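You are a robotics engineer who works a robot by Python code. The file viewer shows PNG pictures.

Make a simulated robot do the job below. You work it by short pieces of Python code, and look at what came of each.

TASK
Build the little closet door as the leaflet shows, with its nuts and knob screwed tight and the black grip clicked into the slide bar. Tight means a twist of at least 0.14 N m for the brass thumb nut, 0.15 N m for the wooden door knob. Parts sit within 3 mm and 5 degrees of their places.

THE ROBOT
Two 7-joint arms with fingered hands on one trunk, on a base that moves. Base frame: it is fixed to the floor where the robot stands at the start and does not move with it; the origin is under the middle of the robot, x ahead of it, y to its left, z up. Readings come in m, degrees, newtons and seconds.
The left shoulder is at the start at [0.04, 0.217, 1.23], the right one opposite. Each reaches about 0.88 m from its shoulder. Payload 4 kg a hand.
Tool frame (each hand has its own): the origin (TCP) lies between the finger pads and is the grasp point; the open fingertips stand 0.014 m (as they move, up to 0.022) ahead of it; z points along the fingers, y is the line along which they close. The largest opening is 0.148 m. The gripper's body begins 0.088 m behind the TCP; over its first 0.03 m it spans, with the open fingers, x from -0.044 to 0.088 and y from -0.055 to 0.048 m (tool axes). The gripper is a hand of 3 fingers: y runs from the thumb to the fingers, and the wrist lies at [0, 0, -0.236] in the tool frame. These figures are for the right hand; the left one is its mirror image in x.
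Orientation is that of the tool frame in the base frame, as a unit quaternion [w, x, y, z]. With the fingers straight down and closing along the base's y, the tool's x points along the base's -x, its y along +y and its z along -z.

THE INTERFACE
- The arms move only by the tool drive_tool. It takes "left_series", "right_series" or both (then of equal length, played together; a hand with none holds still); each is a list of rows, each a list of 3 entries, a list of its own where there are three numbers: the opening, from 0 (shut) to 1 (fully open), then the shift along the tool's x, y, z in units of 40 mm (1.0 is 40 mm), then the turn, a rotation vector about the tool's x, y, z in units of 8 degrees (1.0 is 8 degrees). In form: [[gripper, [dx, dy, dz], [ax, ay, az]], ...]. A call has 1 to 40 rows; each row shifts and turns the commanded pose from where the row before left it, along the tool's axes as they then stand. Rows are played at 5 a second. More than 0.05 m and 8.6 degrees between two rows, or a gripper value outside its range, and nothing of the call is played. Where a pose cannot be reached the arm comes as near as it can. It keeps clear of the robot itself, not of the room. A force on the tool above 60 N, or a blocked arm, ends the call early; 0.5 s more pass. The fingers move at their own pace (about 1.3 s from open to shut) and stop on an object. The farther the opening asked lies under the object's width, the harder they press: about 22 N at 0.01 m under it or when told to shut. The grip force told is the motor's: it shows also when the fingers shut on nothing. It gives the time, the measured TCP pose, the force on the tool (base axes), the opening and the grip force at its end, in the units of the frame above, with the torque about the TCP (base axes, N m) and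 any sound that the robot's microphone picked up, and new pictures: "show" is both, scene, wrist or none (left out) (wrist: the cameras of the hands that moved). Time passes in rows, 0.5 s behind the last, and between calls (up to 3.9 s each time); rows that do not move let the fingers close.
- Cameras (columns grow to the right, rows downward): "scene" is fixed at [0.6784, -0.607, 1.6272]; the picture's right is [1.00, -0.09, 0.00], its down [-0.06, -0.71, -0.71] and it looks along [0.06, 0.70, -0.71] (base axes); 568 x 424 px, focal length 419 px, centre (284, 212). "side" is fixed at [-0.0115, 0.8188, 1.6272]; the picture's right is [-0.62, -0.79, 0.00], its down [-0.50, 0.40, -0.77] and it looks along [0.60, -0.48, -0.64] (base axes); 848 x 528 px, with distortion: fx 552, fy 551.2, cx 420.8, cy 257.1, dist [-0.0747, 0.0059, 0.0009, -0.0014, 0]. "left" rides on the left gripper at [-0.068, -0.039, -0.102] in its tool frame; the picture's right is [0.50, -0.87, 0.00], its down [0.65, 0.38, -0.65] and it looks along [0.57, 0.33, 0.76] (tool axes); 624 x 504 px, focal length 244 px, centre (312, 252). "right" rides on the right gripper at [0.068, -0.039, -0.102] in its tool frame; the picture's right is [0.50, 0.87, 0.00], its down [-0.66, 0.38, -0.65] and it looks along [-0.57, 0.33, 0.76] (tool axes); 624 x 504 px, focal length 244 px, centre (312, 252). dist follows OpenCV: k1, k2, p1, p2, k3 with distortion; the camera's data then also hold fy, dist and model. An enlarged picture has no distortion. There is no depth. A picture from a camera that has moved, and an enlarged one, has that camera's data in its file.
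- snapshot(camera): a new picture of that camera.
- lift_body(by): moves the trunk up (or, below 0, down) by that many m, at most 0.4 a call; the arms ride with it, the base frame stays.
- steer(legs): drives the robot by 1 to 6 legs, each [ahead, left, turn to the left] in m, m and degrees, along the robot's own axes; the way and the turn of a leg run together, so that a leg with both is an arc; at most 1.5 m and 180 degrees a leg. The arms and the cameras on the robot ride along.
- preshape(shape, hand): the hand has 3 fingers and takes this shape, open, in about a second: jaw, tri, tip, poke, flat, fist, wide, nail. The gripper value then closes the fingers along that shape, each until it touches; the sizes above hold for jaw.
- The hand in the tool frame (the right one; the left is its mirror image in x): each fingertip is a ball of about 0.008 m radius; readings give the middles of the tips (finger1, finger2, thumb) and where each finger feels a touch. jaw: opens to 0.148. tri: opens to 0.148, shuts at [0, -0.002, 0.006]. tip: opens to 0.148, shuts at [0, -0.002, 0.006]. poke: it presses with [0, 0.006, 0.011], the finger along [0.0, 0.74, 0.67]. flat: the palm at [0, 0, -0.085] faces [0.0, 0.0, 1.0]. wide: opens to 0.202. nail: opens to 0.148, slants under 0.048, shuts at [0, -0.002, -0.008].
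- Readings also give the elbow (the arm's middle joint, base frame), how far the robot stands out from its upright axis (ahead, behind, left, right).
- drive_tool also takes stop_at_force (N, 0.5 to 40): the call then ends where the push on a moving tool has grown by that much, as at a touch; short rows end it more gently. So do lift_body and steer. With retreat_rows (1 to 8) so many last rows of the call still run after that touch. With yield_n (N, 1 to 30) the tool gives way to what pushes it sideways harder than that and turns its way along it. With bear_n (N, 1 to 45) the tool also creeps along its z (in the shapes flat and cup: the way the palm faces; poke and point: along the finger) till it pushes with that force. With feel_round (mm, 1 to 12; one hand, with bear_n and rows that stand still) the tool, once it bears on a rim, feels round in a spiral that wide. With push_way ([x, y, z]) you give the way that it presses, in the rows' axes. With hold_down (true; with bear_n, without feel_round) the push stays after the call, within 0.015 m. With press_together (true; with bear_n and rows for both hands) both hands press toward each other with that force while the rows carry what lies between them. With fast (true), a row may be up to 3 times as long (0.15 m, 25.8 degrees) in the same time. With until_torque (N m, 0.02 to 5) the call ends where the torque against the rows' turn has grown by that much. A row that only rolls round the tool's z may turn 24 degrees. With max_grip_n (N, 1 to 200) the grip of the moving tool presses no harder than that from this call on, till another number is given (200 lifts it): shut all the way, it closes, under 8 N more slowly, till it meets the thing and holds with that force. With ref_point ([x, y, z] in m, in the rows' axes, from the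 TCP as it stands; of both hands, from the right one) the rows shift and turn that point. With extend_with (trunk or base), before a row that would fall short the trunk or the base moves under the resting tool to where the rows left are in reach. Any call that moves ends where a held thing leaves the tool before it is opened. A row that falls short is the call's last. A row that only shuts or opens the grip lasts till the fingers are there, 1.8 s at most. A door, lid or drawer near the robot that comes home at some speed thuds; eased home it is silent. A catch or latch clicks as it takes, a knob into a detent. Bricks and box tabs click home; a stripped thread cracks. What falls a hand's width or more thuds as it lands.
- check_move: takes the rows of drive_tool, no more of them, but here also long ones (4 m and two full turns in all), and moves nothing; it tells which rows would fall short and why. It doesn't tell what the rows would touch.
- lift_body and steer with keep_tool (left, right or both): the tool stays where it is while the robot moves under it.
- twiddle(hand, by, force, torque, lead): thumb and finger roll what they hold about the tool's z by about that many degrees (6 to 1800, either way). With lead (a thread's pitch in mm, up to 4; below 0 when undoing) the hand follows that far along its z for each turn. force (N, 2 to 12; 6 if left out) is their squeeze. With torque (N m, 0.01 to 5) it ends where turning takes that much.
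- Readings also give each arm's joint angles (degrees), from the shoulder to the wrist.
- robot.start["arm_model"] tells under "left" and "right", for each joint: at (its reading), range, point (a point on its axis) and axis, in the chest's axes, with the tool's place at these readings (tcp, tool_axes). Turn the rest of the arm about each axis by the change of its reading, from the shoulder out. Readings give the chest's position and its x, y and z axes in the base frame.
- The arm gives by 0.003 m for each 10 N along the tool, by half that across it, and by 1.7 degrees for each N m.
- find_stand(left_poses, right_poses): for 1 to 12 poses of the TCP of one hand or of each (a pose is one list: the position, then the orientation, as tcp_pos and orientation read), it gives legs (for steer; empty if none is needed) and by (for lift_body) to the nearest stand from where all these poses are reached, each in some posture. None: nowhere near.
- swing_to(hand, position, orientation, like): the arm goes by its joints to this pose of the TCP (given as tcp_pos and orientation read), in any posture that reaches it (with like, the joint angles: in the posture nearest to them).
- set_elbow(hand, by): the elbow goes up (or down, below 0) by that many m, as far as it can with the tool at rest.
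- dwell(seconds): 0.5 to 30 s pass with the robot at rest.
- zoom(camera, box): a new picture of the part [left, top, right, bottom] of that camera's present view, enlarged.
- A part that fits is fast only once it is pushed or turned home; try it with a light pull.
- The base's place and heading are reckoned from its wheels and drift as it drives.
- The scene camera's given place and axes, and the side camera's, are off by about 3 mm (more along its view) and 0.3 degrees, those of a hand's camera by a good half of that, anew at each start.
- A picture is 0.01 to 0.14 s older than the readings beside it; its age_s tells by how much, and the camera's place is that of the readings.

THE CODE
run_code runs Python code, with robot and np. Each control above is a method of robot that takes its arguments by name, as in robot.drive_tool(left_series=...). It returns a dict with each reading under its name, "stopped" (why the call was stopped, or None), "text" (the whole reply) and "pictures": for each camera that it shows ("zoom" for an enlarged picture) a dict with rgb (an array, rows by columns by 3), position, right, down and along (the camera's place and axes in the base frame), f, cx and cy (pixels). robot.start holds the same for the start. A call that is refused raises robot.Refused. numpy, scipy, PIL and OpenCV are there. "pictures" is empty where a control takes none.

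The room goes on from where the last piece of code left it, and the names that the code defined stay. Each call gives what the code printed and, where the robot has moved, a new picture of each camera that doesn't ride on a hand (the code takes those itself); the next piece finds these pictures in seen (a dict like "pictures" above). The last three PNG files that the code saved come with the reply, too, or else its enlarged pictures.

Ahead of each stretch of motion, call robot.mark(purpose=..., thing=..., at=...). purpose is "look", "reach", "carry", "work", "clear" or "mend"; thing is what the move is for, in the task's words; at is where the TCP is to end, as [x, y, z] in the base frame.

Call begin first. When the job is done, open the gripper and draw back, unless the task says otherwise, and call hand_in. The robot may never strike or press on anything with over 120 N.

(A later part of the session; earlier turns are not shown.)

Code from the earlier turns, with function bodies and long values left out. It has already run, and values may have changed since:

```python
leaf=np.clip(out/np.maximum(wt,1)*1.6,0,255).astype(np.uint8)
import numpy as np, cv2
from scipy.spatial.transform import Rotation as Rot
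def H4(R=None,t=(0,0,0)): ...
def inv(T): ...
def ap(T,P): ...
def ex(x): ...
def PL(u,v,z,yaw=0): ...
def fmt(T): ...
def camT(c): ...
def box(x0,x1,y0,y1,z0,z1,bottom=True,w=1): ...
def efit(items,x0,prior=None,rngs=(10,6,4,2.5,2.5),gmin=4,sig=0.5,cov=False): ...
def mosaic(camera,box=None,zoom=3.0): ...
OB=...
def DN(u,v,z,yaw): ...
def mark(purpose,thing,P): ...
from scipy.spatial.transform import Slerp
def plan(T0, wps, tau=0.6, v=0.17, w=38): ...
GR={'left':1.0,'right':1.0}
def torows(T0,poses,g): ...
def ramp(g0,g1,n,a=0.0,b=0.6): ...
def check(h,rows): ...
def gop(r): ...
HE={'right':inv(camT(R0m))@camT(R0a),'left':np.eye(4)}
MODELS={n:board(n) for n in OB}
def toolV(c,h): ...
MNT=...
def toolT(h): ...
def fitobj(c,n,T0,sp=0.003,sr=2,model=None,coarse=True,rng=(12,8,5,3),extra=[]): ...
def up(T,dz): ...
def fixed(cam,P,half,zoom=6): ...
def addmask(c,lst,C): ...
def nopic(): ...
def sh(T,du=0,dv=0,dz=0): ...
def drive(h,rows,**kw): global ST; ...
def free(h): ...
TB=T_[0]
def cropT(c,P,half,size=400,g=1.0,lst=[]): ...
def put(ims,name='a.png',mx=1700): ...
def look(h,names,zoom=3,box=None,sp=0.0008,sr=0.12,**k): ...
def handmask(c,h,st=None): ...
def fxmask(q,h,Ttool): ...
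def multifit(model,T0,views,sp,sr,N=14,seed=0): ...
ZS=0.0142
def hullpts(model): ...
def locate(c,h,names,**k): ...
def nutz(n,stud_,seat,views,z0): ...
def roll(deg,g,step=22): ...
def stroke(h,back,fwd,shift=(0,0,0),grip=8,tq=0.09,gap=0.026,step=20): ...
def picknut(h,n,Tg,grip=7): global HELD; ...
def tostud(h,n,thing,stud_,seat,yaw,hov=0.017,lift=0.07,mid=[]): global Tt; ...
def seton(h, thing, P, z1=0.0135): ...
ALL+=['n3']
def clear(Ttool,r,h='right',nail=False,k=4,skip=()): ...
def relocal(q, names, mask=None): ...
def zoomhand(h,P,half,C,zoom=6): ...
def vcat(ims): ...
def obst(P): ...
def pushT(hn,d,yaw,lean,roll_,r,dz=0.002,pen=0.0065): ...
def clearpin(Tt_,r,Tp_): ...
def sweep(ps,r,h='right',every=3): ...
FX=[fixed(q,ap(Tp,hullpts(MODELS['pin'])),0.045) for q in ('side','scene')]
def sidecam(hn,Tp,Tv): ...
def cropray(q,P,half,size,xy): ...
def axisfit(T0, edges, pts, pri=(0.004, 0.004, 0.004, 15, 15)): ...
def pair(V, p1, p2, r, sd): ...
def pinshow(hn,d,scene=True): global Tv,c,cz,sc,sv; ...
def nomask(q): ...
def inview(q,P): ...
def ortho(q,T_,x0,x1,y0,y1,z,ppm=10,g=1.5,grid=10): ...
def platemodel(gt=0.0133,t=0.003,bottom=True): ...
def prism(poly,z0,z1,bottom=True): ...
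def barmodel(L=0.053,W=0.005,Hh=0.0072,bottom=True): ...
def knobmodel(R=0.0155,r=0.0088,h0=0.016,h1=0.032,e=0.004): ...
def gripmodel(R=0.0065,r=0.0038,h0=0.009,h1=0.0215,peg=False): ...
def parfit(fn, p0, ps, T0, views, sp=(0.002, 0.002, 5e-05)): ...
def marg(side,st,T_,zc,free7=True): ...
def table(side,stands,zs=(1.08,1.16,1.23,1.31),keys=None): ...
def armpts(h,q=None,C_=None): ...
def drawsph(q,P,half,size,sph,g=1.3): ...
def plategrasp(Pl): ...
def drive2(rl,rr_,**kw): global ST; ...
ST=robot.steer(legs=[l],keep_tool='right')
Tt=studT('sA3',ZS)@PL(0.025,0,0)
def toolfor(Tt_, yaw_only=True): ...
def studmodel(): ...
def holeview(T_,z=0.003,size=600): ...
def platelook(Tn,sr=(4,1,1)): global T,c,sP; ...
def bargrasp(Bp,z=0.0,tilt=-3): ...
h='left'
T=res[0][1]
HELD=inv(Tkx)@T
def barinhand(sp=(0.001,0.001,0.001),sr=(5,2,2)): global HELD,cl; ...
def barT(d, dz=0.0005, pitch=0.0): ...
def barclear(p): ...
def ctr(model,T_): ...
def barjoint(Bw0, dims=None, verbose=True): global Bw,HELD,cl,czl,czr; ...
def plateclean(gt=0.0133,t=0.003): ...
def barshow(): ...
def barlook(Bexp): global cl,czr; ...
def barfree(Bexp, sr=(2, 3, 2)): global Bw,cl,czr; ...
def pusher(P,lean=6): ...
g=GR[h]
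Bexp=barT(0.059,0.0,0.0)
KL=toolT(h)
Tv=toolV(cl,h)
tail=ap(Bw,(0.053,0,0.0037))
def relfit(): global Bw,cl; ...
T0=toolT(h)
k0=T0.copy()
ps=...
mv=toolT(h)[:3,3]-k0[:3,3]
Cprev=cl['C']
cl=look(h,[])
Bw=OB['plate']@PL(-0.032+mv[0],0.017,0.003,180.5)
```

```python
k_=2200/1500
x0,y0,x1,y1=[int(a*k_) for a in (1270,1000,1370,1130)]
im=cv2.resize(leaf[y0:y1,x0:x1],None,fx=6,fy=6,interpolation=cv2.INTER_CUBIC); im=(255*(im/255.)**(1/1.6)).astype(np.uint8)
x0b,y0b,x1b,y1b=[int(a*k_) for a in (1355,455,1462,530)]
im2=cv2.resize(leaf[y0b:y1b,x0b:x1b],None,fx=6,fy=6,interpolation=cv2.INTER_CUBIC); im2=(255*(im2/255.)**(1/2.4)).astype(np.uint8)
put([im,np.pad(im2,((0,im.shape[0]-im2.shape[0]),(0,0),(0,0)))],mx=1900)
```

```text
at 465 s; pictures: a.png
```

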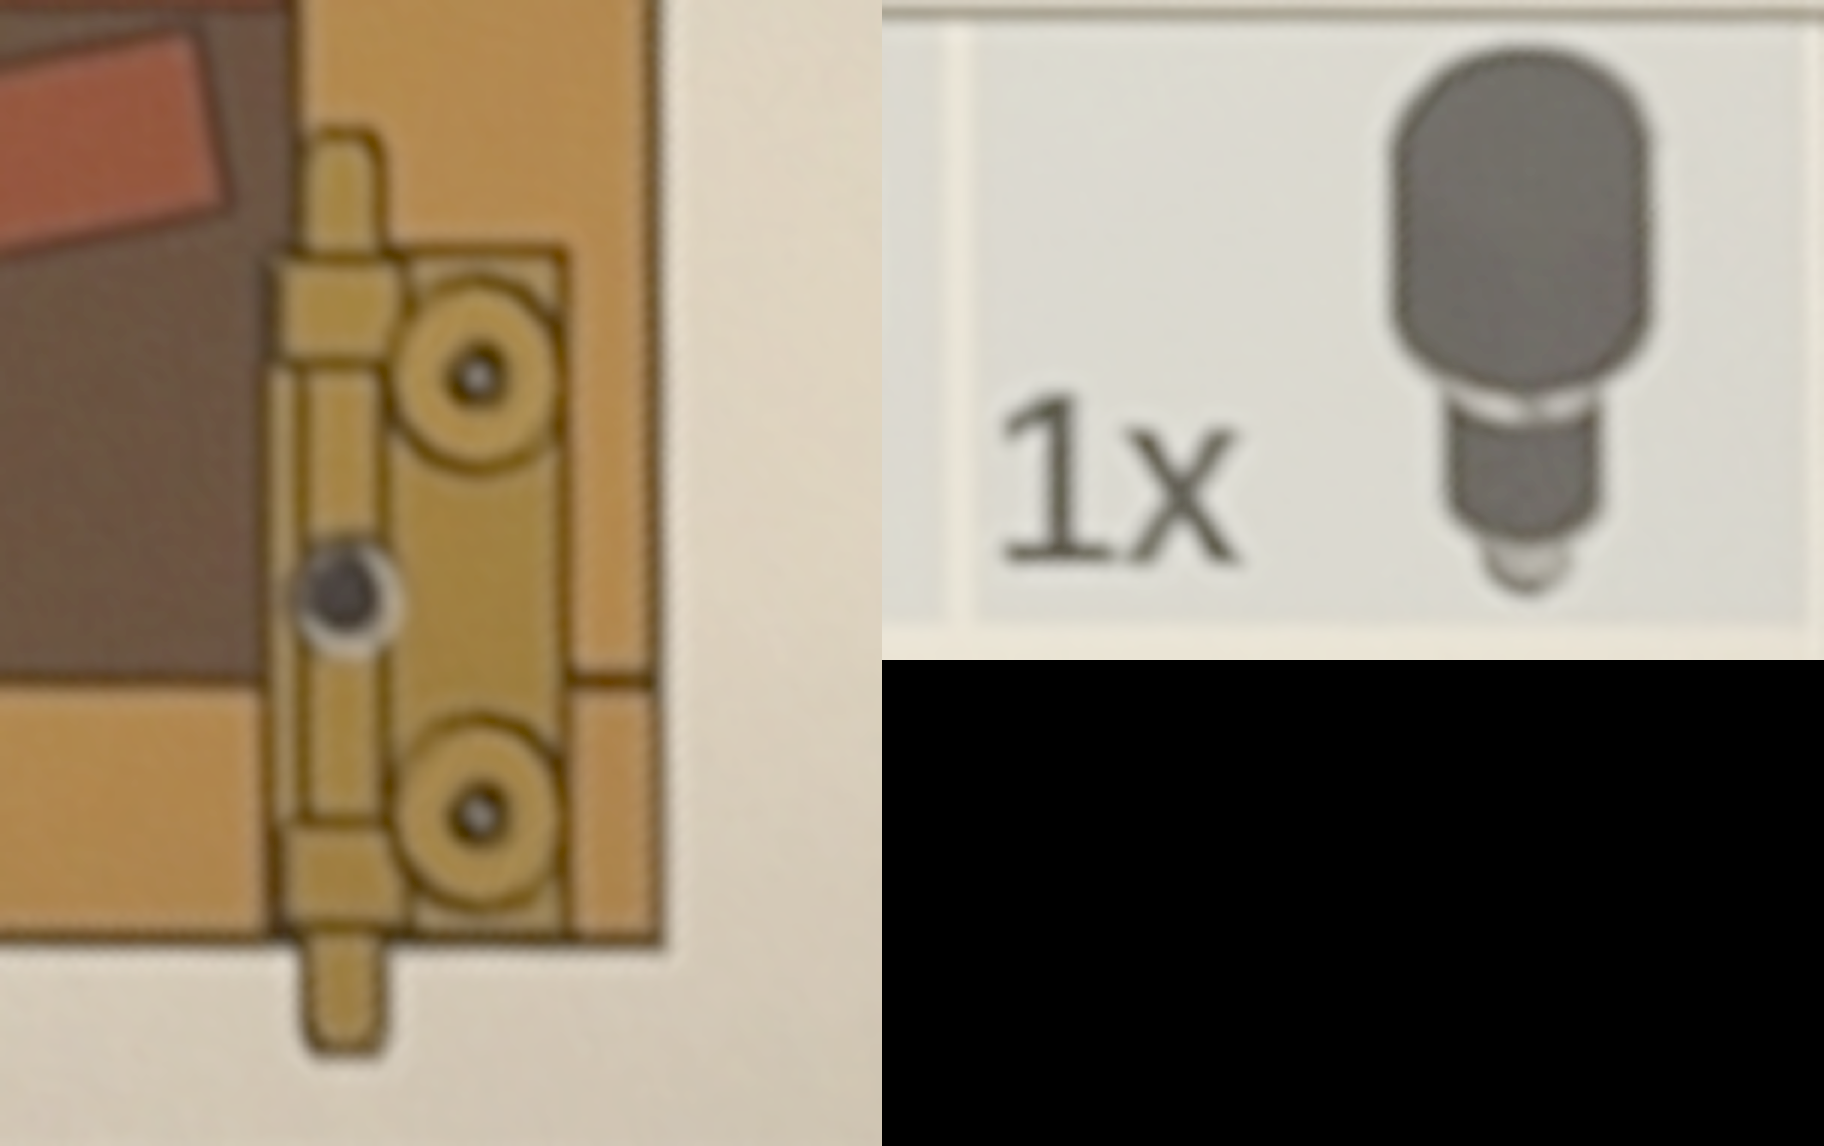

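```python
free(h); T0=toolT(h)
mark('work','slide bar',sh(T0,0.002)[:3,3]); drive(h,torows(T0,[sh(T0,0.001),sh(T0,0.002),sh(T0,0.002)],g))
Cprev=cl['C']; cl=look(h,[]); cl['C']=PL(0.002,0,0)@Cprev; Bw=OB['plate']@PL(0,0.017,0.003,180); relfit()
T0=toolT(h); TW=DN(0.04,0.05,0.905,195); Rr=Slerp([0,1],Rot.from_matrix([T0[:3,:3],TW[:3,:3]]))
ps=plan(T0,[(sh(T0,-0.005,0,0.002),0.03),(sh(T0,-0.004,0.003,0.04),0.08),H4(Rr(0.6).as_matrix(),(0.0,-0.02,0.925)),TW],v=0.15)
gs=ramp(g,gop(0.045),len(ps),0.35,0.8); rows=torows(T0,ps,gs); k=check(h,rows); print([clear(p,0.008+g_*0.074,h,k=1,skip=('panel',))[0] for p,g_ in zip(ps,gs)])
assert 'every row is in reach' in k['text']
mark('clear','slide bar',TW[:3,3]); drive(h,rows)
OB['bar']=Bw.copy(); LMP=['plate','bar','sA3','sR2']
cl=look('left',ALL,sp=0.002,sr=0.2); cr=look('right',ALL+['n1','n2'])
P=ap(OB['plate'],(0,0.01,0.008)); zl=zoomhand('left',P,0.075,cl['C']); zr=zoomhand('right',P,0.075,cr['C'])
put([cropT(q,P,0.07,800,1.7,[(MODELS['plate'],OB['plate']),(MODELS['bar'],OB['bar'])]) for q in (zl,zr)],'b.png')
```

```text
l t=466  | TCP [ -75.  -139.4  873.7] yaw 120.2 z [0.1 0. ] | F [-0.6  0.1  0.3] M [ 0.01 -0.   -0.01] | gap 0.1162 gf 0.1 | q [90, 12, -84, 110, -136, 122, 19]
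plate [-80.05 -157.34 853.21]mm yaw 0.06 ry 0.02 rx 0.03 n 99 inl 0.67 med 0.21 sd [0.08 0.04 0.17] [0.1  0.09 0.07]
bar [-80.64 -141.09 855.71]mm yaw -179.77 ry 0.01 rx 0.00 n 80 inl 0.84 med 0.53 sd [0.08 0.04 0.09] [0.1  0.1  0.07]
nose [52.7  -0.13  0.01]
middle [-0.3  -0.26  0.01]
tail [-53.3   -0.38   0.  ]
check: every row is in reach
left fingertips at the last pose, as now bent (base frame): [[0.597, 0.266, 0.899], [0.667, 0.176, 0.899], [0.71, 0.282, 0.899]]
[('b2', 11.8), ('b2', 15.2), ('b2', 23.6), ('stA', 34.7), ('studs', 41.2), ('stA', 44.8), ('stA', 46.5), ('stA', 49.0), ('stA', 52.5), ('b2', 54.8), ('b2', 54.1), ('b2', 53.0), ('bM', 49.3), ('bM', 45.1), ('bM', 41.7), ('h1', 37.2), ('h1', 35.6)]
l t=470  | TCP [ 41.4  50.4 903.3] yaw -165.2 z [0. 0.] | F [ 0.3 -0.8 -0.4] M [-0.02  0.01  0.01] | gap 0.0731 gf 0.0 | q [85, 44, -71, 113, -137, 134, 57]
locate: cam shift [ 1.42  1.63 -0.91] rot [-0.07  0.07  0.05] n 1340 inl 0.69 med 0.52 sd [0.07 0.05 0.02] [0.014 0.018 0.014]
locate: cam shift [ 0.83 -0.01 -1.25] rot [-0.07 -0.05  0.16] n 642 inl 0.78 med 0.49 sd [0.14 0.13 0.09] [0.034 0.04  0.03 ]
at 470 s; pictures: scene, side, a.png, b.png
```

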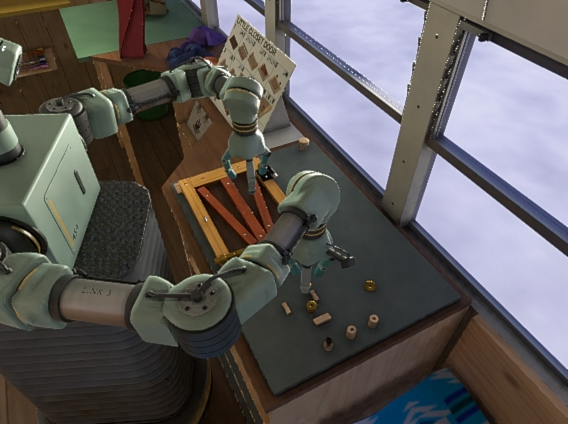

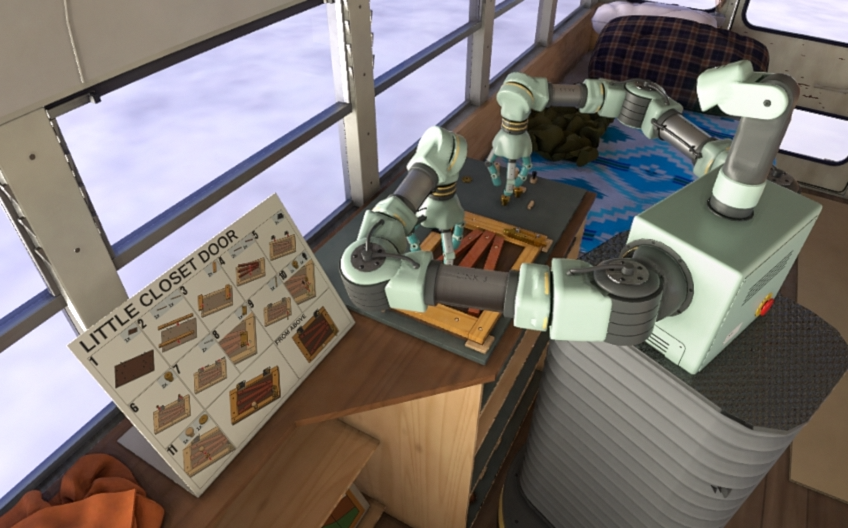

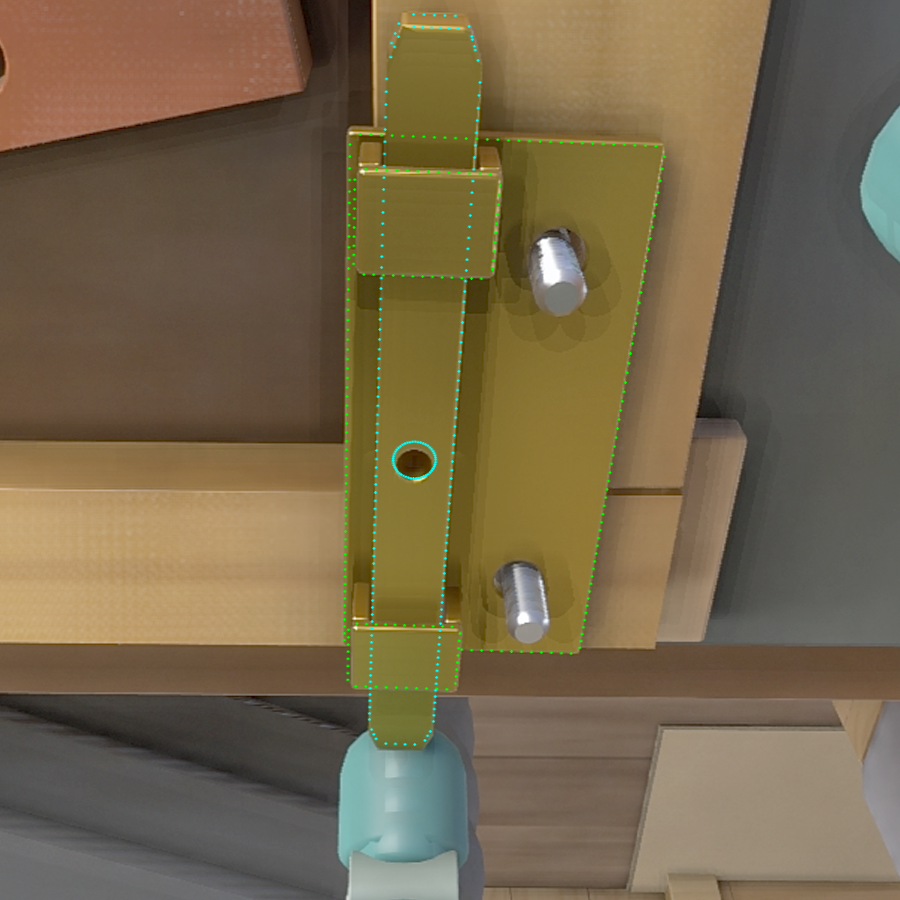

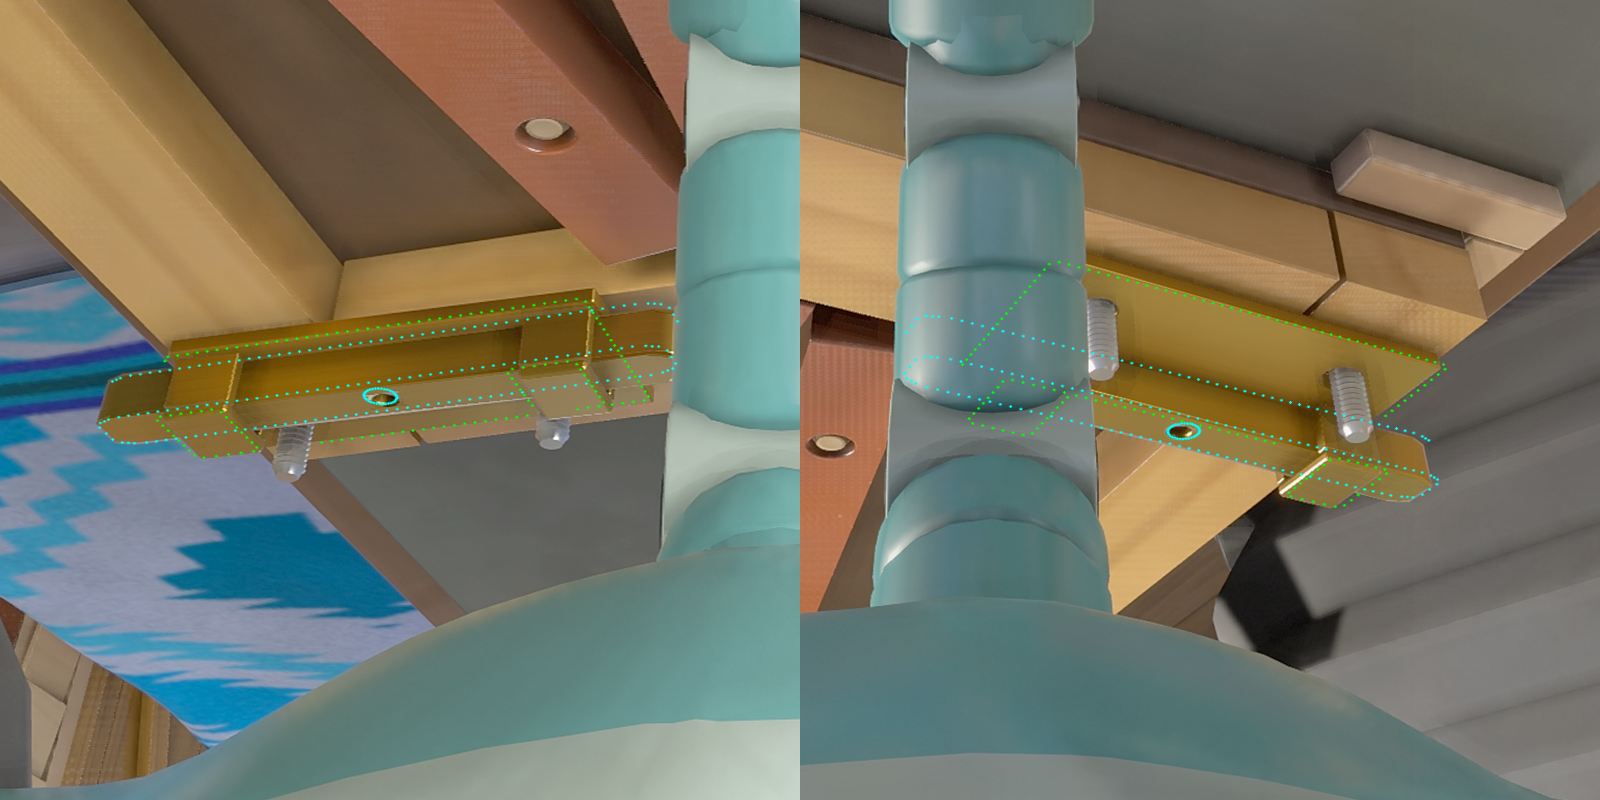

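```python
VERB=False
sP=fixed('side',OB['plate'][:3,3]+[0,0.03,0],0.11); m=addmask(dict(sP),[(MODELS['plate'],OB['plate']),(MODELS['bar'],OB['bar'])],sP['C']); sP['C']=relocal(m,['stA','r2','b2','bM','b1'])['C']
Qb=inv(OB['plate'])@OB['bar']; MODELS['pb']=MODELS['plate']
hidbar=lambda q: addmask(handmask(dict(q),'left') if False else dict(q),[(MODELS['bar'],OB['bar'])],q['C'])
OB['plate']=fitobj(hidbar(sP),'plate',PL(-0.0799,-0.1579,0.8527,-1.4),(0.0005,0.0005,0.00005),(0.01,0.01,0.3),coarse=False); OB['bar']=OB['plate']@Qb
h='right'; c=cr; Gn=DN(OB['n1'][0,3],OB['n1'][1,3],0.8537,175); print('hover error',fmt(inv(up(Gn,0.0385))@toolV(c,h)))
picknut(h,'n1',Gn)
SEAT=ZS+0.003
tostud(h,'n1','brass thumb nut','sA3',SEAT,335,hov=0.017,lift=0.06)
LM3=['stA','r2','b2','bM','b1','plate','bar','sR2']
def leftview(P,half=0.04):
    q=zoomhand('left',P,half,CLfix); return fxmask(q,'right',toolV(c,'right'))
CLfix=zl['C']; x,info=efit([(zl,MODELS[n],(lambda x,n=n: inv(zl['C']@ex(np.r_[0,0,0,x]))@OB[n])) for n in ('plate','sA3','sR2')],np.zeros(3),lambda x: x/np.radians([.2,.2,.05]),(6,4,2.5,2)); CLfix=zl['C']@ex(np.r_[0,0,0,x]); print(np.round(x*1000,2),info['n'],info['inl'])
def heldfit(n,LMs,P=(0,0,0.008),half=0.03,sp=0.0015,cams=('side',)):
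    global c,T,HELD,FX
    c=mosaic(h,None,3); handmask(c,h); C0=TB@camT(c)@HE[h]; T0=C0@inv(MNT[h]@HE[h])@HELD
    cm=addmask(c,[(MODELS[n],T0)],C0); locate(cm,h,LMs,sp=0.0008,sr=0.12,coarse=False); c['C']=cm['C']; T0=toolV(c,h)@HELD
    FX=[leftview(ap(T0,P))]+[fxmask(fixed(q,ap(T0,hullpts(MODELS[n])),0.025),h,toolV(c,h)) for q in cams]
    if 'side' in cams: FX[1]['C']=sP['C']
    T=multifit(MODELS[n],T0,[c]+FX,sp,(3,3,0.01),8); T=fitobj(c,n,T,sp,(2,2,0.01),coarse=False,extra=FX); HELD=inv(toolV(c,h))@T
    print('tilt',np.round(np.degrees(T[:2,2]),1),'bottom off target',np.round((T[:3,3]-Tt[:3,3])*1000,2),'in tool',np.round(HELD[:3,3]*1000,1))
    put([cropT(nomask(q),ap(T,P),half,560,1.5,[(MODELS[n],T)]+[(MODELS[s_],OB[s_]) for s_ in SHOW]) for q in [c]+FX])
SHOW=['sA3']; heldfit('n1',LM3)
```

```text
relocal mrad [ 0.41 -0.06  0.06] 352 0.96 0.22
plate [-79.96 -157.88 852.70]mm yaw -1.47 ry -0.00 rx 0.00 n 23 inl 0.65 med 0.35 sd [0.24 0.2  0.05] [0.01 0.01 0.26]
hover error [2.56 0.73 2.22]mm yaw 0.08 ry -0.01 rx 0.19
r t=473  | TCP [  25.2 -286.7  854.8] yaw 174.8 z [-0.  0.] | F [ 0.2 -0.2  1.1] M [-0.   -0.01 -0.02] | gap 0.0168 gf 7.3 | q [91, 21, -90, 78, -125, 110, 3]
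[[ 0.0135  0.0078  0.0061]
 [-0.0151  0.0091  0.0042]
 [ 0.0001 -0.0138  0.0058]]
centre [-0.0011  0.0019]
r t=480  | TCP [-108.6 -156.   895.5] yaw -24.9 z [-0.01 -0.  ] | F [ 0.  -1.  -0.2] M [-0.03  0.   -0.03] | gap 0.017 gf 7.2 | q [104, 20, -97, 115, -109, 100, -115]
[[0.0128, 0.0078, 0.0051], [-0.0151, 0.0091, 0.0042], [0.0001, -0.0138, 0.0058]]
[ 0.02 -0.44 -0.08] 136 0.79
locate: cam shift [ 0.84 -1.29 -1.24] rot [-0.02  0.01 -0.05] n 549 inl 0.61 med 0.78 sd [0.12 0.13 0.15] [0.052 0.044 0.023]
scores [0.86 0.86 0.85 0.85 0.84 0.84]
n1 [-106.43 -158.16 872.49]mm yaw -114.90 ry 1.61 rx 1.39 n 110 inl 0.71 med 0.58 sd [0.13 0.08 0.09] [0.29 0.33 0.01]
tilt [-1.9 -0.9] bottom off target [-1.01 -0.19 16.78] in tool [-1.4  3.  23.6]
at 480 s; pictures: scene, side, a.png
```

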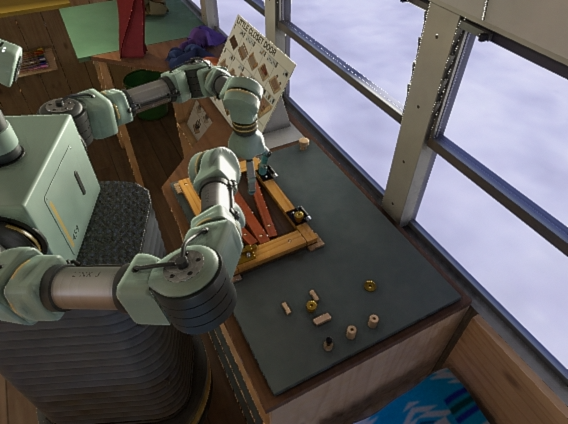

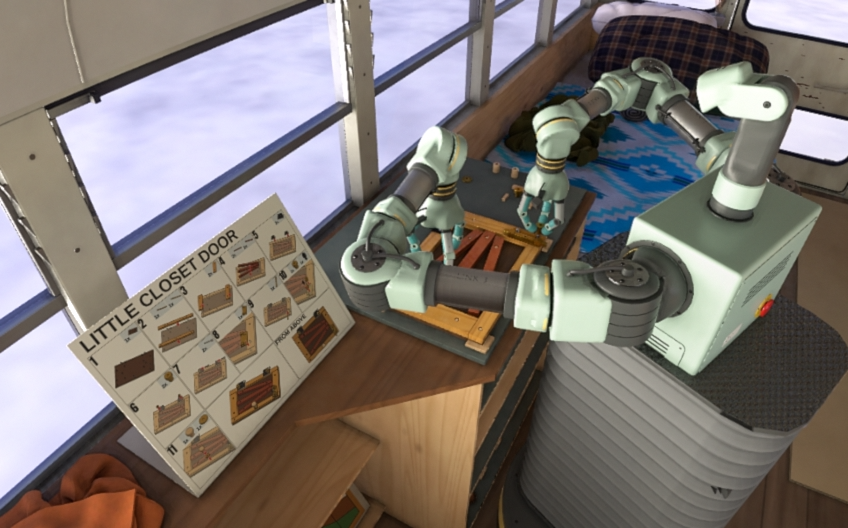

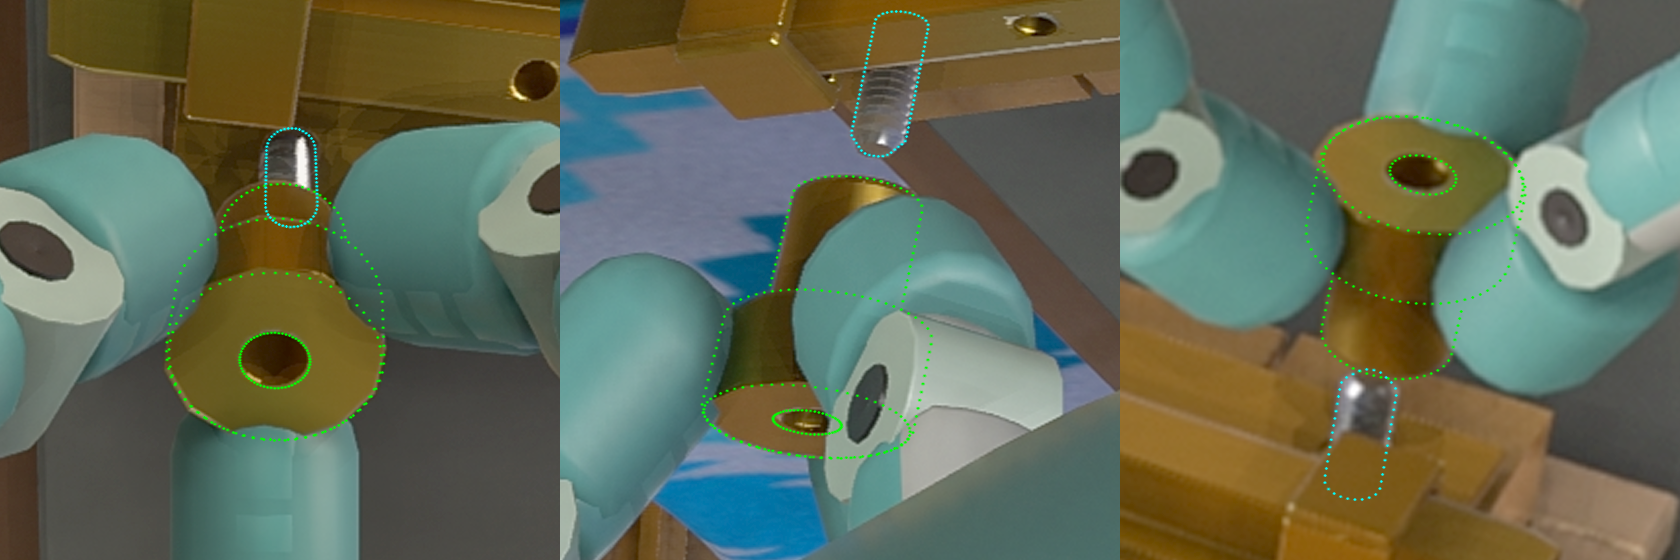

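```python
mark('carry','brass thumb nut',Tt[:3,3]+[0,0,0.028]); seton(h,'brass thumb nut',Tt[:3,3]+[0,0,0.001]); heldfit('n1',LM3)
```

```text
r t=482 stopped in row 10 (right hand): the force on the tool changed by as mu | TCP [-107.5 -156.   883. ] yaw -24.9 z [-0.01 -0.  ] | F [-0.3 -0.4 -0.9] M [ 0.01 -0.04 -0.01] | gap 0.0176 gf 7.3 | q [103, 20, -98, 115, -110, 99, -115]
locate: cam shift [ 1.4  -0.94 -1.73] rot [ 0.02  0.08 -0.02] n 491 inl 0.67 med 0.57 sd [0.11 0.12 0.14] [0.051 0.042 0.021]
scores [0.8  0.78 0.76 0.76 0.75 0.75]
n1 [-105.10 -157.58 860.52]mm yaw -114.85 ry 0.92 rx 1.19 n 121 inl 0.67 med 0.53 sd [0.15 0.08 0.12] [0.31 0.36 0.01]
tilt [-1.5 -0.3] bottom off target [0.32 0.38 4.81] in tool [-0.6  2.  22.9]
at 482 s; pictures: scene, side, a.png
```

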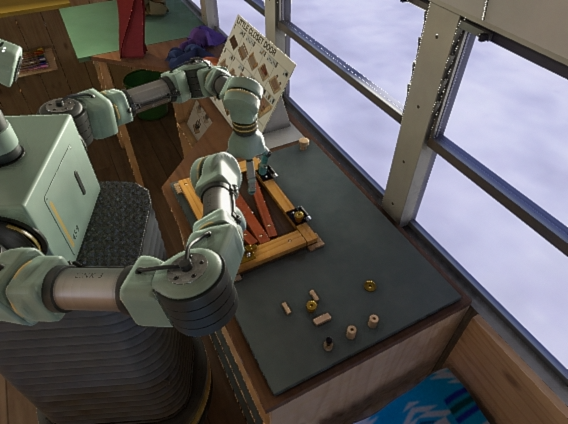

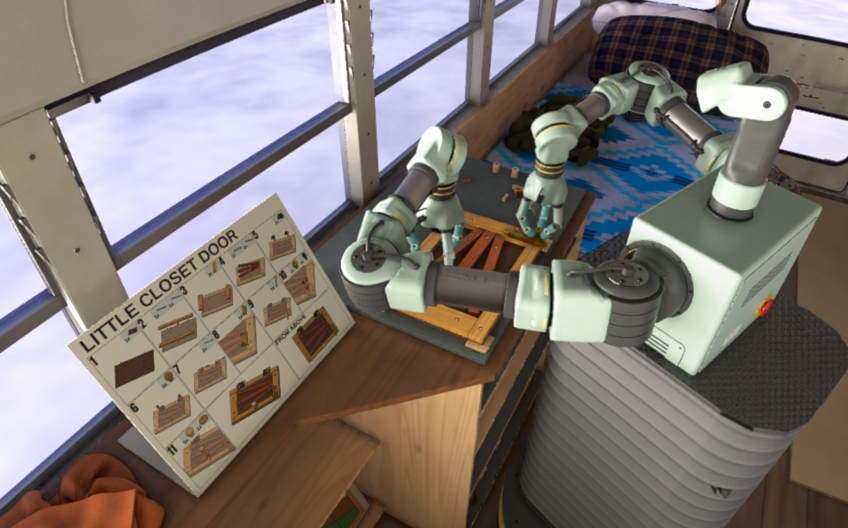

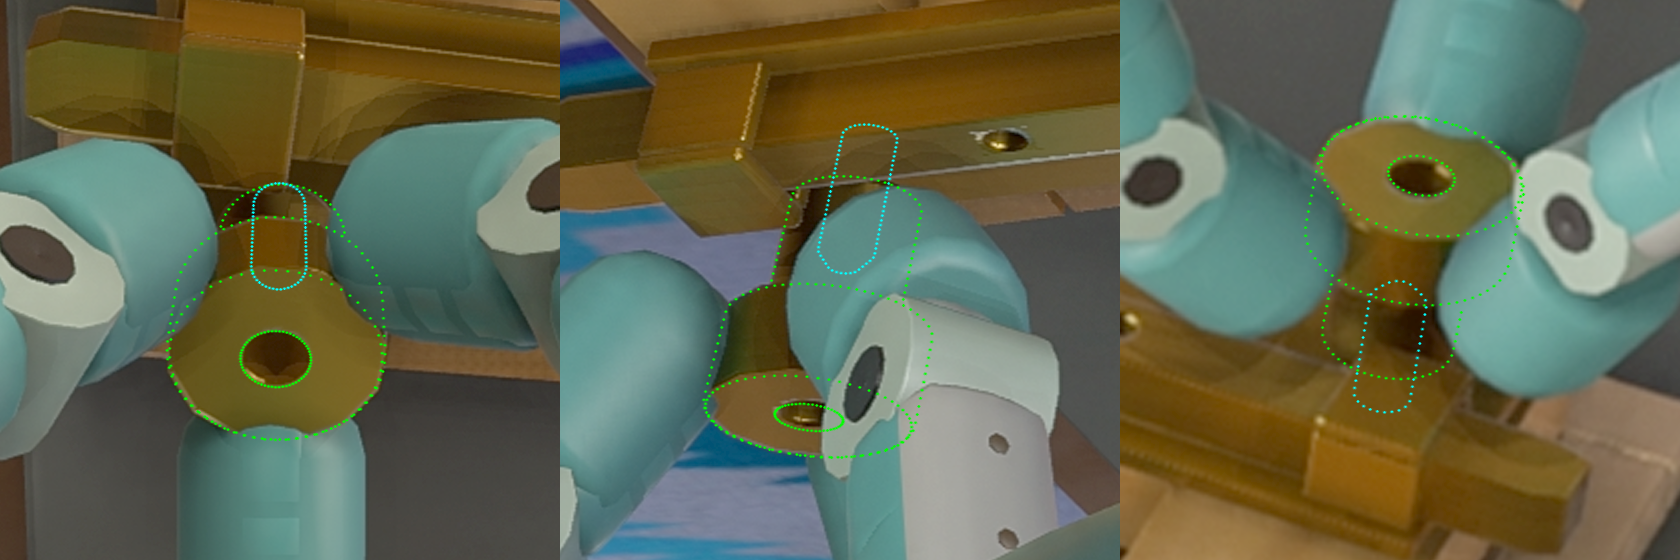

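```python
mark('work','brass thumb nut',toolT(h)[:3,3]); ax=ap(HELD,(0,0,0.018))
drive(h,roll(252,0.0,20),bear_n=2,ref_point=[float(ax[0]),float(ax[1]),0.0])
heldfit('n1',LM3); print('tool off stud',np.round((toolV(c,h)[:3,3]-Tt[:3,3])*1000,1),ST[h+'_fingertips'])
```

```text
r t=486  | TCP [-106.4 -158.9  883.3] yaw 83.1 z [0. 0.] | F [-0.9  0.2  3.6] M [ 0.02 -0.01  0.01] | gap 0.0175 gf 7.4 | q [81, 18, -71, 116, -144, 138, 117]
locate: cam shift [-0.36 -0.93 -1.22] rot [0.04 0.23 0.12] n 423 inl 0.73 med 0.51 sd [0.12 0.18 0.18] [0.048 0.029 0.014]
scores [0.72 0.72 0.71 0.71 0.7  0.7 ]
n1 [-105.64 -158.23 859.48]mm yaw -6.79 ry 0.28 rx -1.20 n 138 inl 0.67 med 0.63 sd [0.11 0.14 0.06] [0.37 0.33 0.01]
tilt [0.4 1.2] bottom off target [-0.22 -0.27  3.77] in tool [-1.8  1.7 22.9]
tool off stud [-2.1 -1.8 26.7] [[0.0139, 0.0078, 0.0045], [-0.0151, 0.0091, 0.0042], [-0.0003, -0.0147, 0.0068]]
at 486 s; pictures: scene, side, a.png
```

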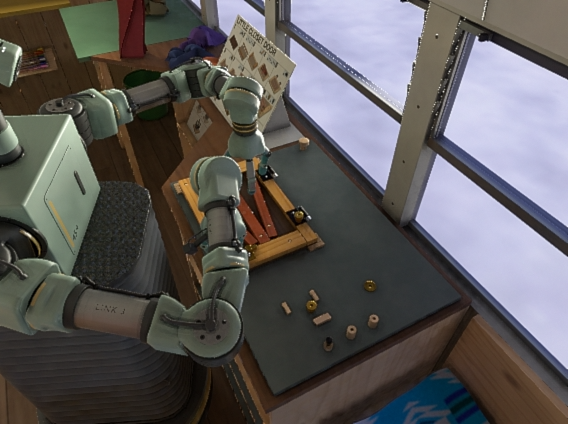

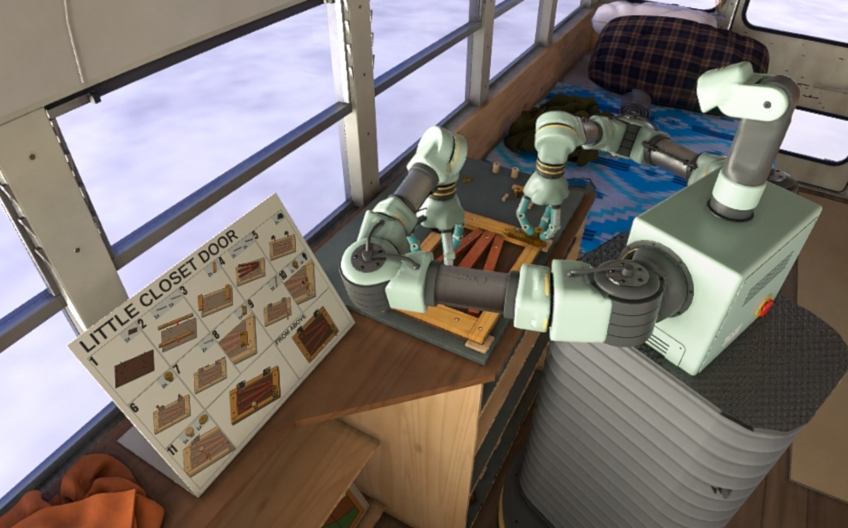

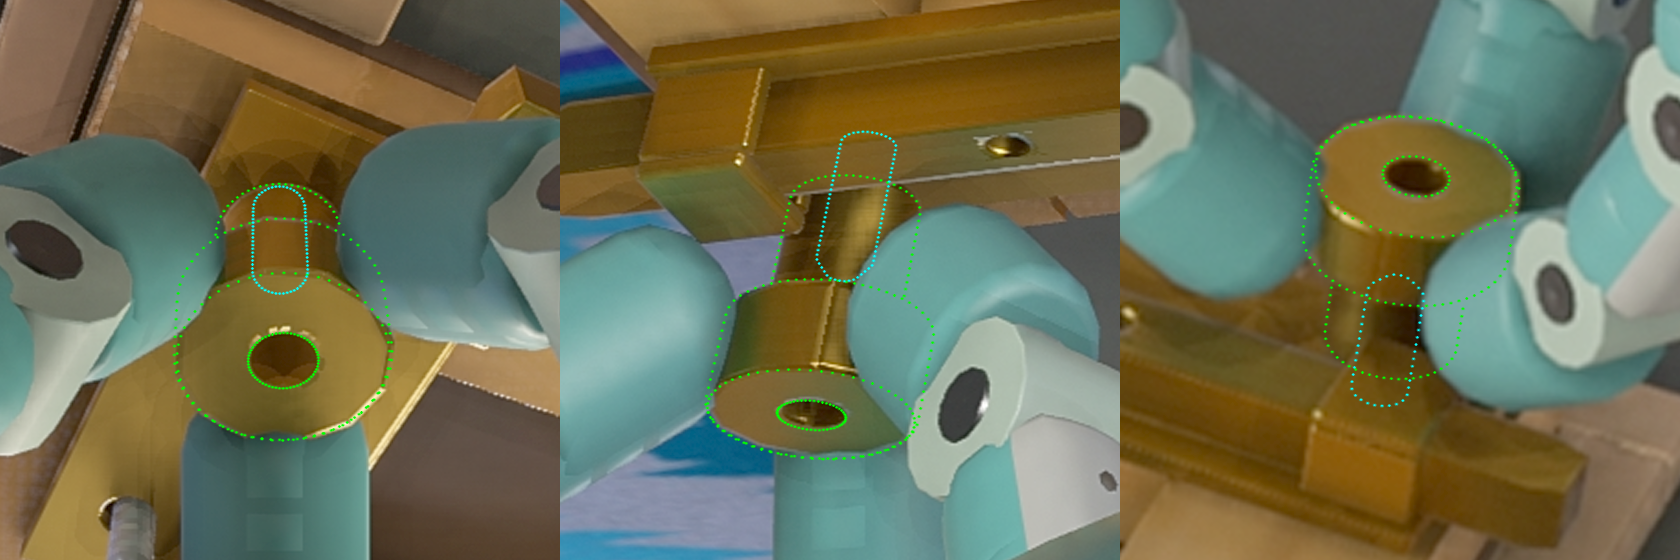

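```python
a,s_=stroke(h,250,262,shift=(0.0018,0.0016,0.0002),gap=0.028)
c=look(h,LM3); print('tool off stud',np.round((toolV(c,h)[:3,3]-Tt[:3,3])*1000,1),ST[h+'_fingertips'])
nutz('n1','sA3',SEAT,[leftview(Tt[:3,3]+[0,0,.012]),c],0.003)
nopic()
```

```text
r t=491  | TCP [-104.9 -157.5  882.2] yaw -26.7 z [-0. -0.] | F [ 0.2 -0.5 -0.1] M [ 0.05 -0.    0.02] | gap 0.0163 gf 5.3 | q [107, 19, -102, 115, -106, 93, -111]
r t=492 stopped in row 4 (right hand): the torque grew by the amount asked; th | TCP [-107.3 -158.2  881.5] yaw -44.7 z [-0.01 -0.  ] | F [-2.3 -2.2  1.5] M [-0.01  0.01  0.03] | gap 0.0169 gf 6.8 | q [105, 20, -100, 115, -108, 96, -94]
turned 18 elbow [-0.23  -0.404  1.164]
locate: cam shift [ 0.74 -0.98 -1.88] rot [ 0.01 -0.02 -0.05] n 540 inl 0.65 med 0.67 sd [0.08 0.13 0.12] [0.063 0.033 0.018]
tool off stud [-1.6 -0.7 24.9] [[0.0153, 0.0081, 0.0067], [-0.0127, 0.0042, 0.0048], [-0.0008, -0.0169, 0.006]]
gap under n1 [(np.float64(3.84), 25, 0.64), (np.float64(3.13), 69, 0.71)]
at 492 s; pictures: scene, side, z.png
```

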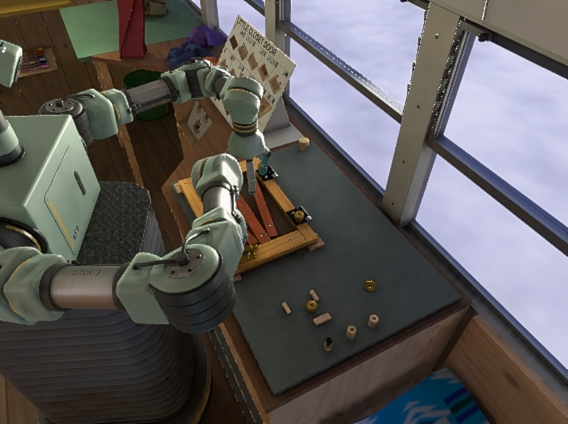

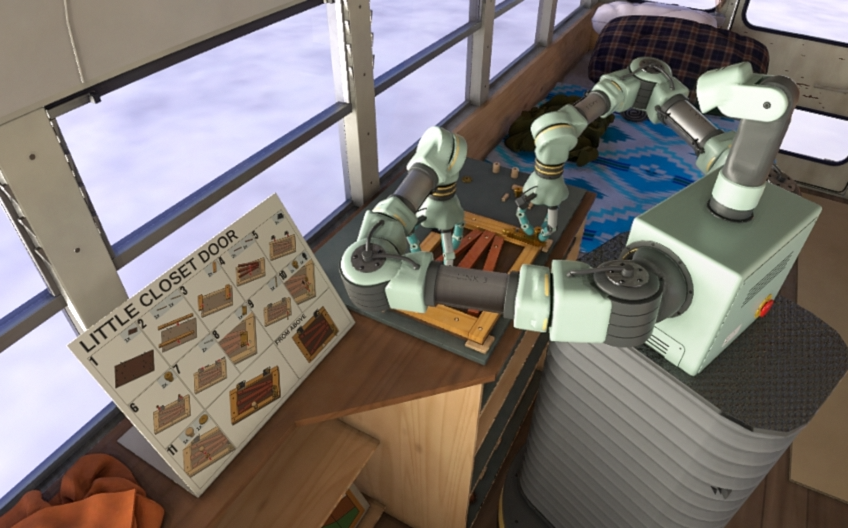

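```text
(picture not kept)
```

```python
mark('mend','brass thumb nut',toolT(h)[:3,3]+[0,0,0.0023])
a,s_=stroke(h,30,262,shift=(0.0008,0.0003,0.0023),gap=0.028)
c=look(h,LM3); print('tool off stud',np.round((toolV(c,h)[:3,3]-Tt[:3,3])*1000,1),ST[h+'_fingertips'])
lv=leftview(Tt[:3,3]+[0,0,.012]); nutz('n1','sA3',SEAT,[lv,c],0.003)
put([cropT(nomask(q),Tt[:3,3]+[0.005,0.005,.012],0.035,600,1.5,[(MODELS['bar'],OB['bar'])]) for q in (c,lv)])
```

```text
r t=495  | TCP [-105.6 -157.1  884.4] yaw -14.6 z [-0.01 -0.  ] | F [-0.7  0.4 -0.1] M [ 0.01 -0.    0.03] | gap 0.0159 gf 7.4 | q [107, 19, -103, 115, -105, 92, -124]
r t=499  | TCP [-105.1 -158.4  882.9] yaw 83.3 z [-0.01  0.  ] | F [ 2.6 -0.  -0.6] M [-0.01  0.    0.04] | gap 0.0175 gf 7.8 | q [82, 19, -74, 115, -140, 134, 119]
turned 262 elbow [-0.217 -0.405  1.046]
locate: cam shift [ 0.65 -0.96 -1.12] rot [0.11 0.19 0.06] n 433 inl 0.84 med 0.34 sd [0.1  0.17 0.14] [0.046 0.024 0.013]
tool off stud [-0.7 -1.6 26.9] [[0.0144, 0.0074, 0.006], [-0.0142, 0.0077, 0.0044], [0.0001, -0.0152, 0.0062]]
gap under n1 [(np.float64(3.21), 34, 0.68), (np.float64(2.36), 62, 0.65)]
at 499 s; pictures: scene, side, a.png
```

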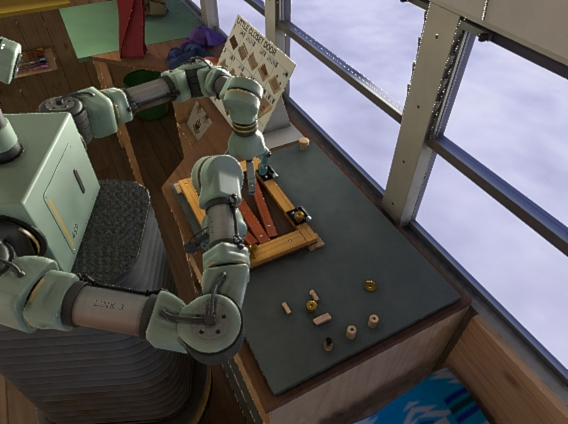

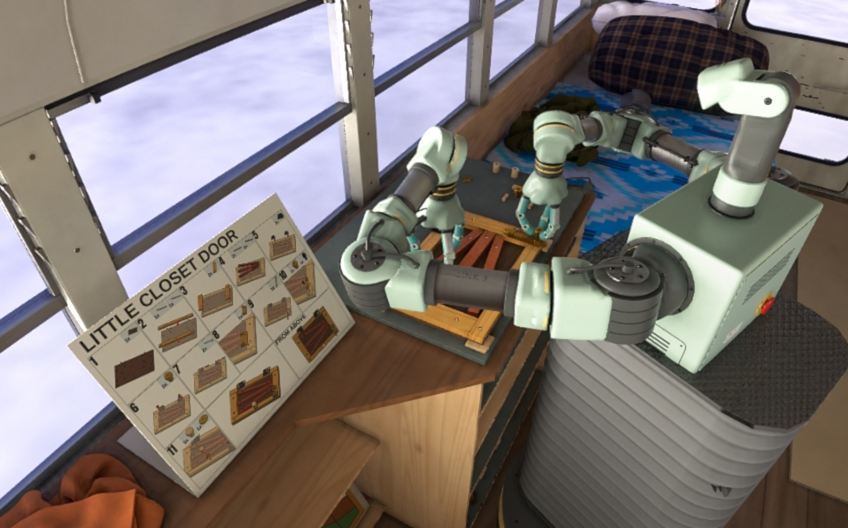

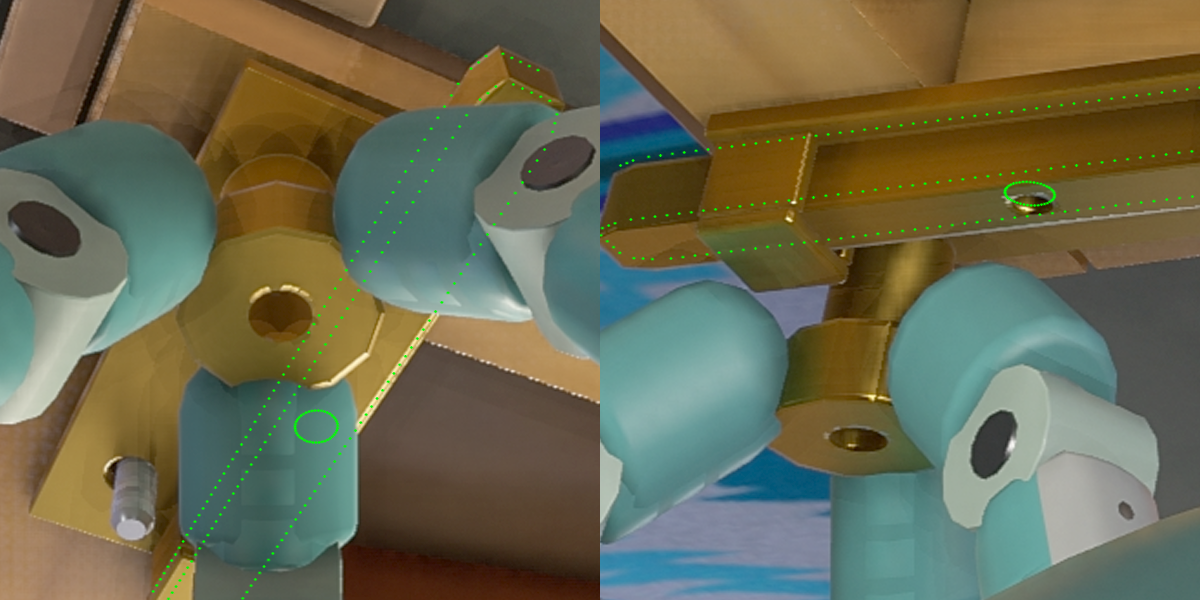

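```python
mark('work','brass thumb nut',toolT(h)[:3,3])
for i in range(5):
    a,s_=stroke(h,262,262,shift=(0.0004,0.001,0) if i==0 else (0,0,0),gap=0.028)
    if s_: break
c=look(h,LM3); print('tool off stud',np.round((toolV(c,h)[:3,3]-Tt[:3,3])*1000,1),ST[h+'_fingertips'])
lv=leftview(Tt[:3,3]+[0,0,.012]); nutz('n1','sA3',SEAT,[lv,c],0.0005)
put([cropT(nomask(q),Tt[:3,3]+[0.005,0.005,.012],0.035,600,1.5,[(MODELS['n1'],Tt)]) for q in (c,lv)])
```

```text
r t=504  | TCP [-104.1 -157.   883.9] yaw -14.6 z [-0.01 -0.  ] | F [1.1 0.8 1.6] M [ 0.   -0.02  0.  ] | gap 0.0214 gf 8.1 | q [107, 19, -103, 115, -106, 92, -123]
r t=508  | TCP [-104.4 -157.3  884.1] yaw 83.2 z [-0.01 -0.  ] | F [-1.   0.3 -0.5] M [-0.03 -0.02  0.02] | gap 0.0199 gf 8.3 | q [83, 19, -74, 115, -139, 133, 120]
turned 262 elbow [-0.219 -0.403  1.052]
r t=513  | TCP [-104.8 -156.6  884.7] yaw -14.6 z [-0.01 -0.  ] | F [1.5 0.9 0.4] M [-0.    0.02 -0.05] | gap 0.0193 gf 8.1 | q [107, 19, -104, 115, -106, 91, -123]
r t=516  | TCP [-105.1 -155.9  884.5] yaw 83.5 z [-0.01  0.  ] | F [ 0.1 -0.   0.5] M [0.03 0.01 0.  ] | gap 0.0182 gf 8.2 | q [83, 19, -75, 115, -139, 132, 120]
turned 262 elbow [-0.22  -0.405  1.054]
r t=522  | TCP [-105.4 -158.3  883.8] yaw -14.8 z [-0.01 -0.  ] | F [ 0.6 -0.7 -0.6] M [-0.01 -0.04 -0.01] | gap 0.0189 gf 5.8 | q [108, 19, -104, 115, -104, 91, -123]
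r t=525  | TCP [-104.9 -158.4  883.4] yaw 83.1 z [-0.01  0.  ] | F [ 2.4 -2.2 -0.3] M [-0.   -0.05  0.01] | gap 0.0181 gf 8.4 | q [87, 19, -78, 115, -133, 126, 124]
turned 262 elbow [-0.219 -0.407  1.068]
r t=530  | TCP [-105.4 -158.   883.6] yaw -14.5 z [-0.01  0.  ] | F [-1.1 -0.8  0.6] M [0.   0.01 0.  ] | gap 0.0174 gf 5.8 | q [109, 19, -105, 115, -103, 90, -123]
r t=534 stopped in row 15 (right hand): the torque grew by the amount asked; t | TCP [-105.4 -157.7  883.7] yaw 94.2 z [-0. -0.] | F [ 0.5 -2.3  0.3] M [ 0.02 -0.01  0.06] | gap 0.0183 gf 8.0 | q [89, 20, -80, 115, -129, 123, 115]
turned 251 elbow [-0.219 -0.407  1.079]
locate: cam shift [ 0.26 -2.12 -1.33] rot [0.03 0.17 0.1 ] n 431 inl 0.81 med 0.36 sd [0.12 0.17 0.16] [0.045 0.032 0.02 ]
tool off stud [-0.2 -0.2 27.6] [[0.0138, 0.0077, 0.0054], [-0.0144, 0.0054, 0.0048], [0.0005, -0.0158, 0.0059]]
gap under n1 [(np.float64(0.06), 56, 0.66), (np.float64(-0.41), 64, 0.61)]
at 534 s; pictures: scene, side, a.png
```

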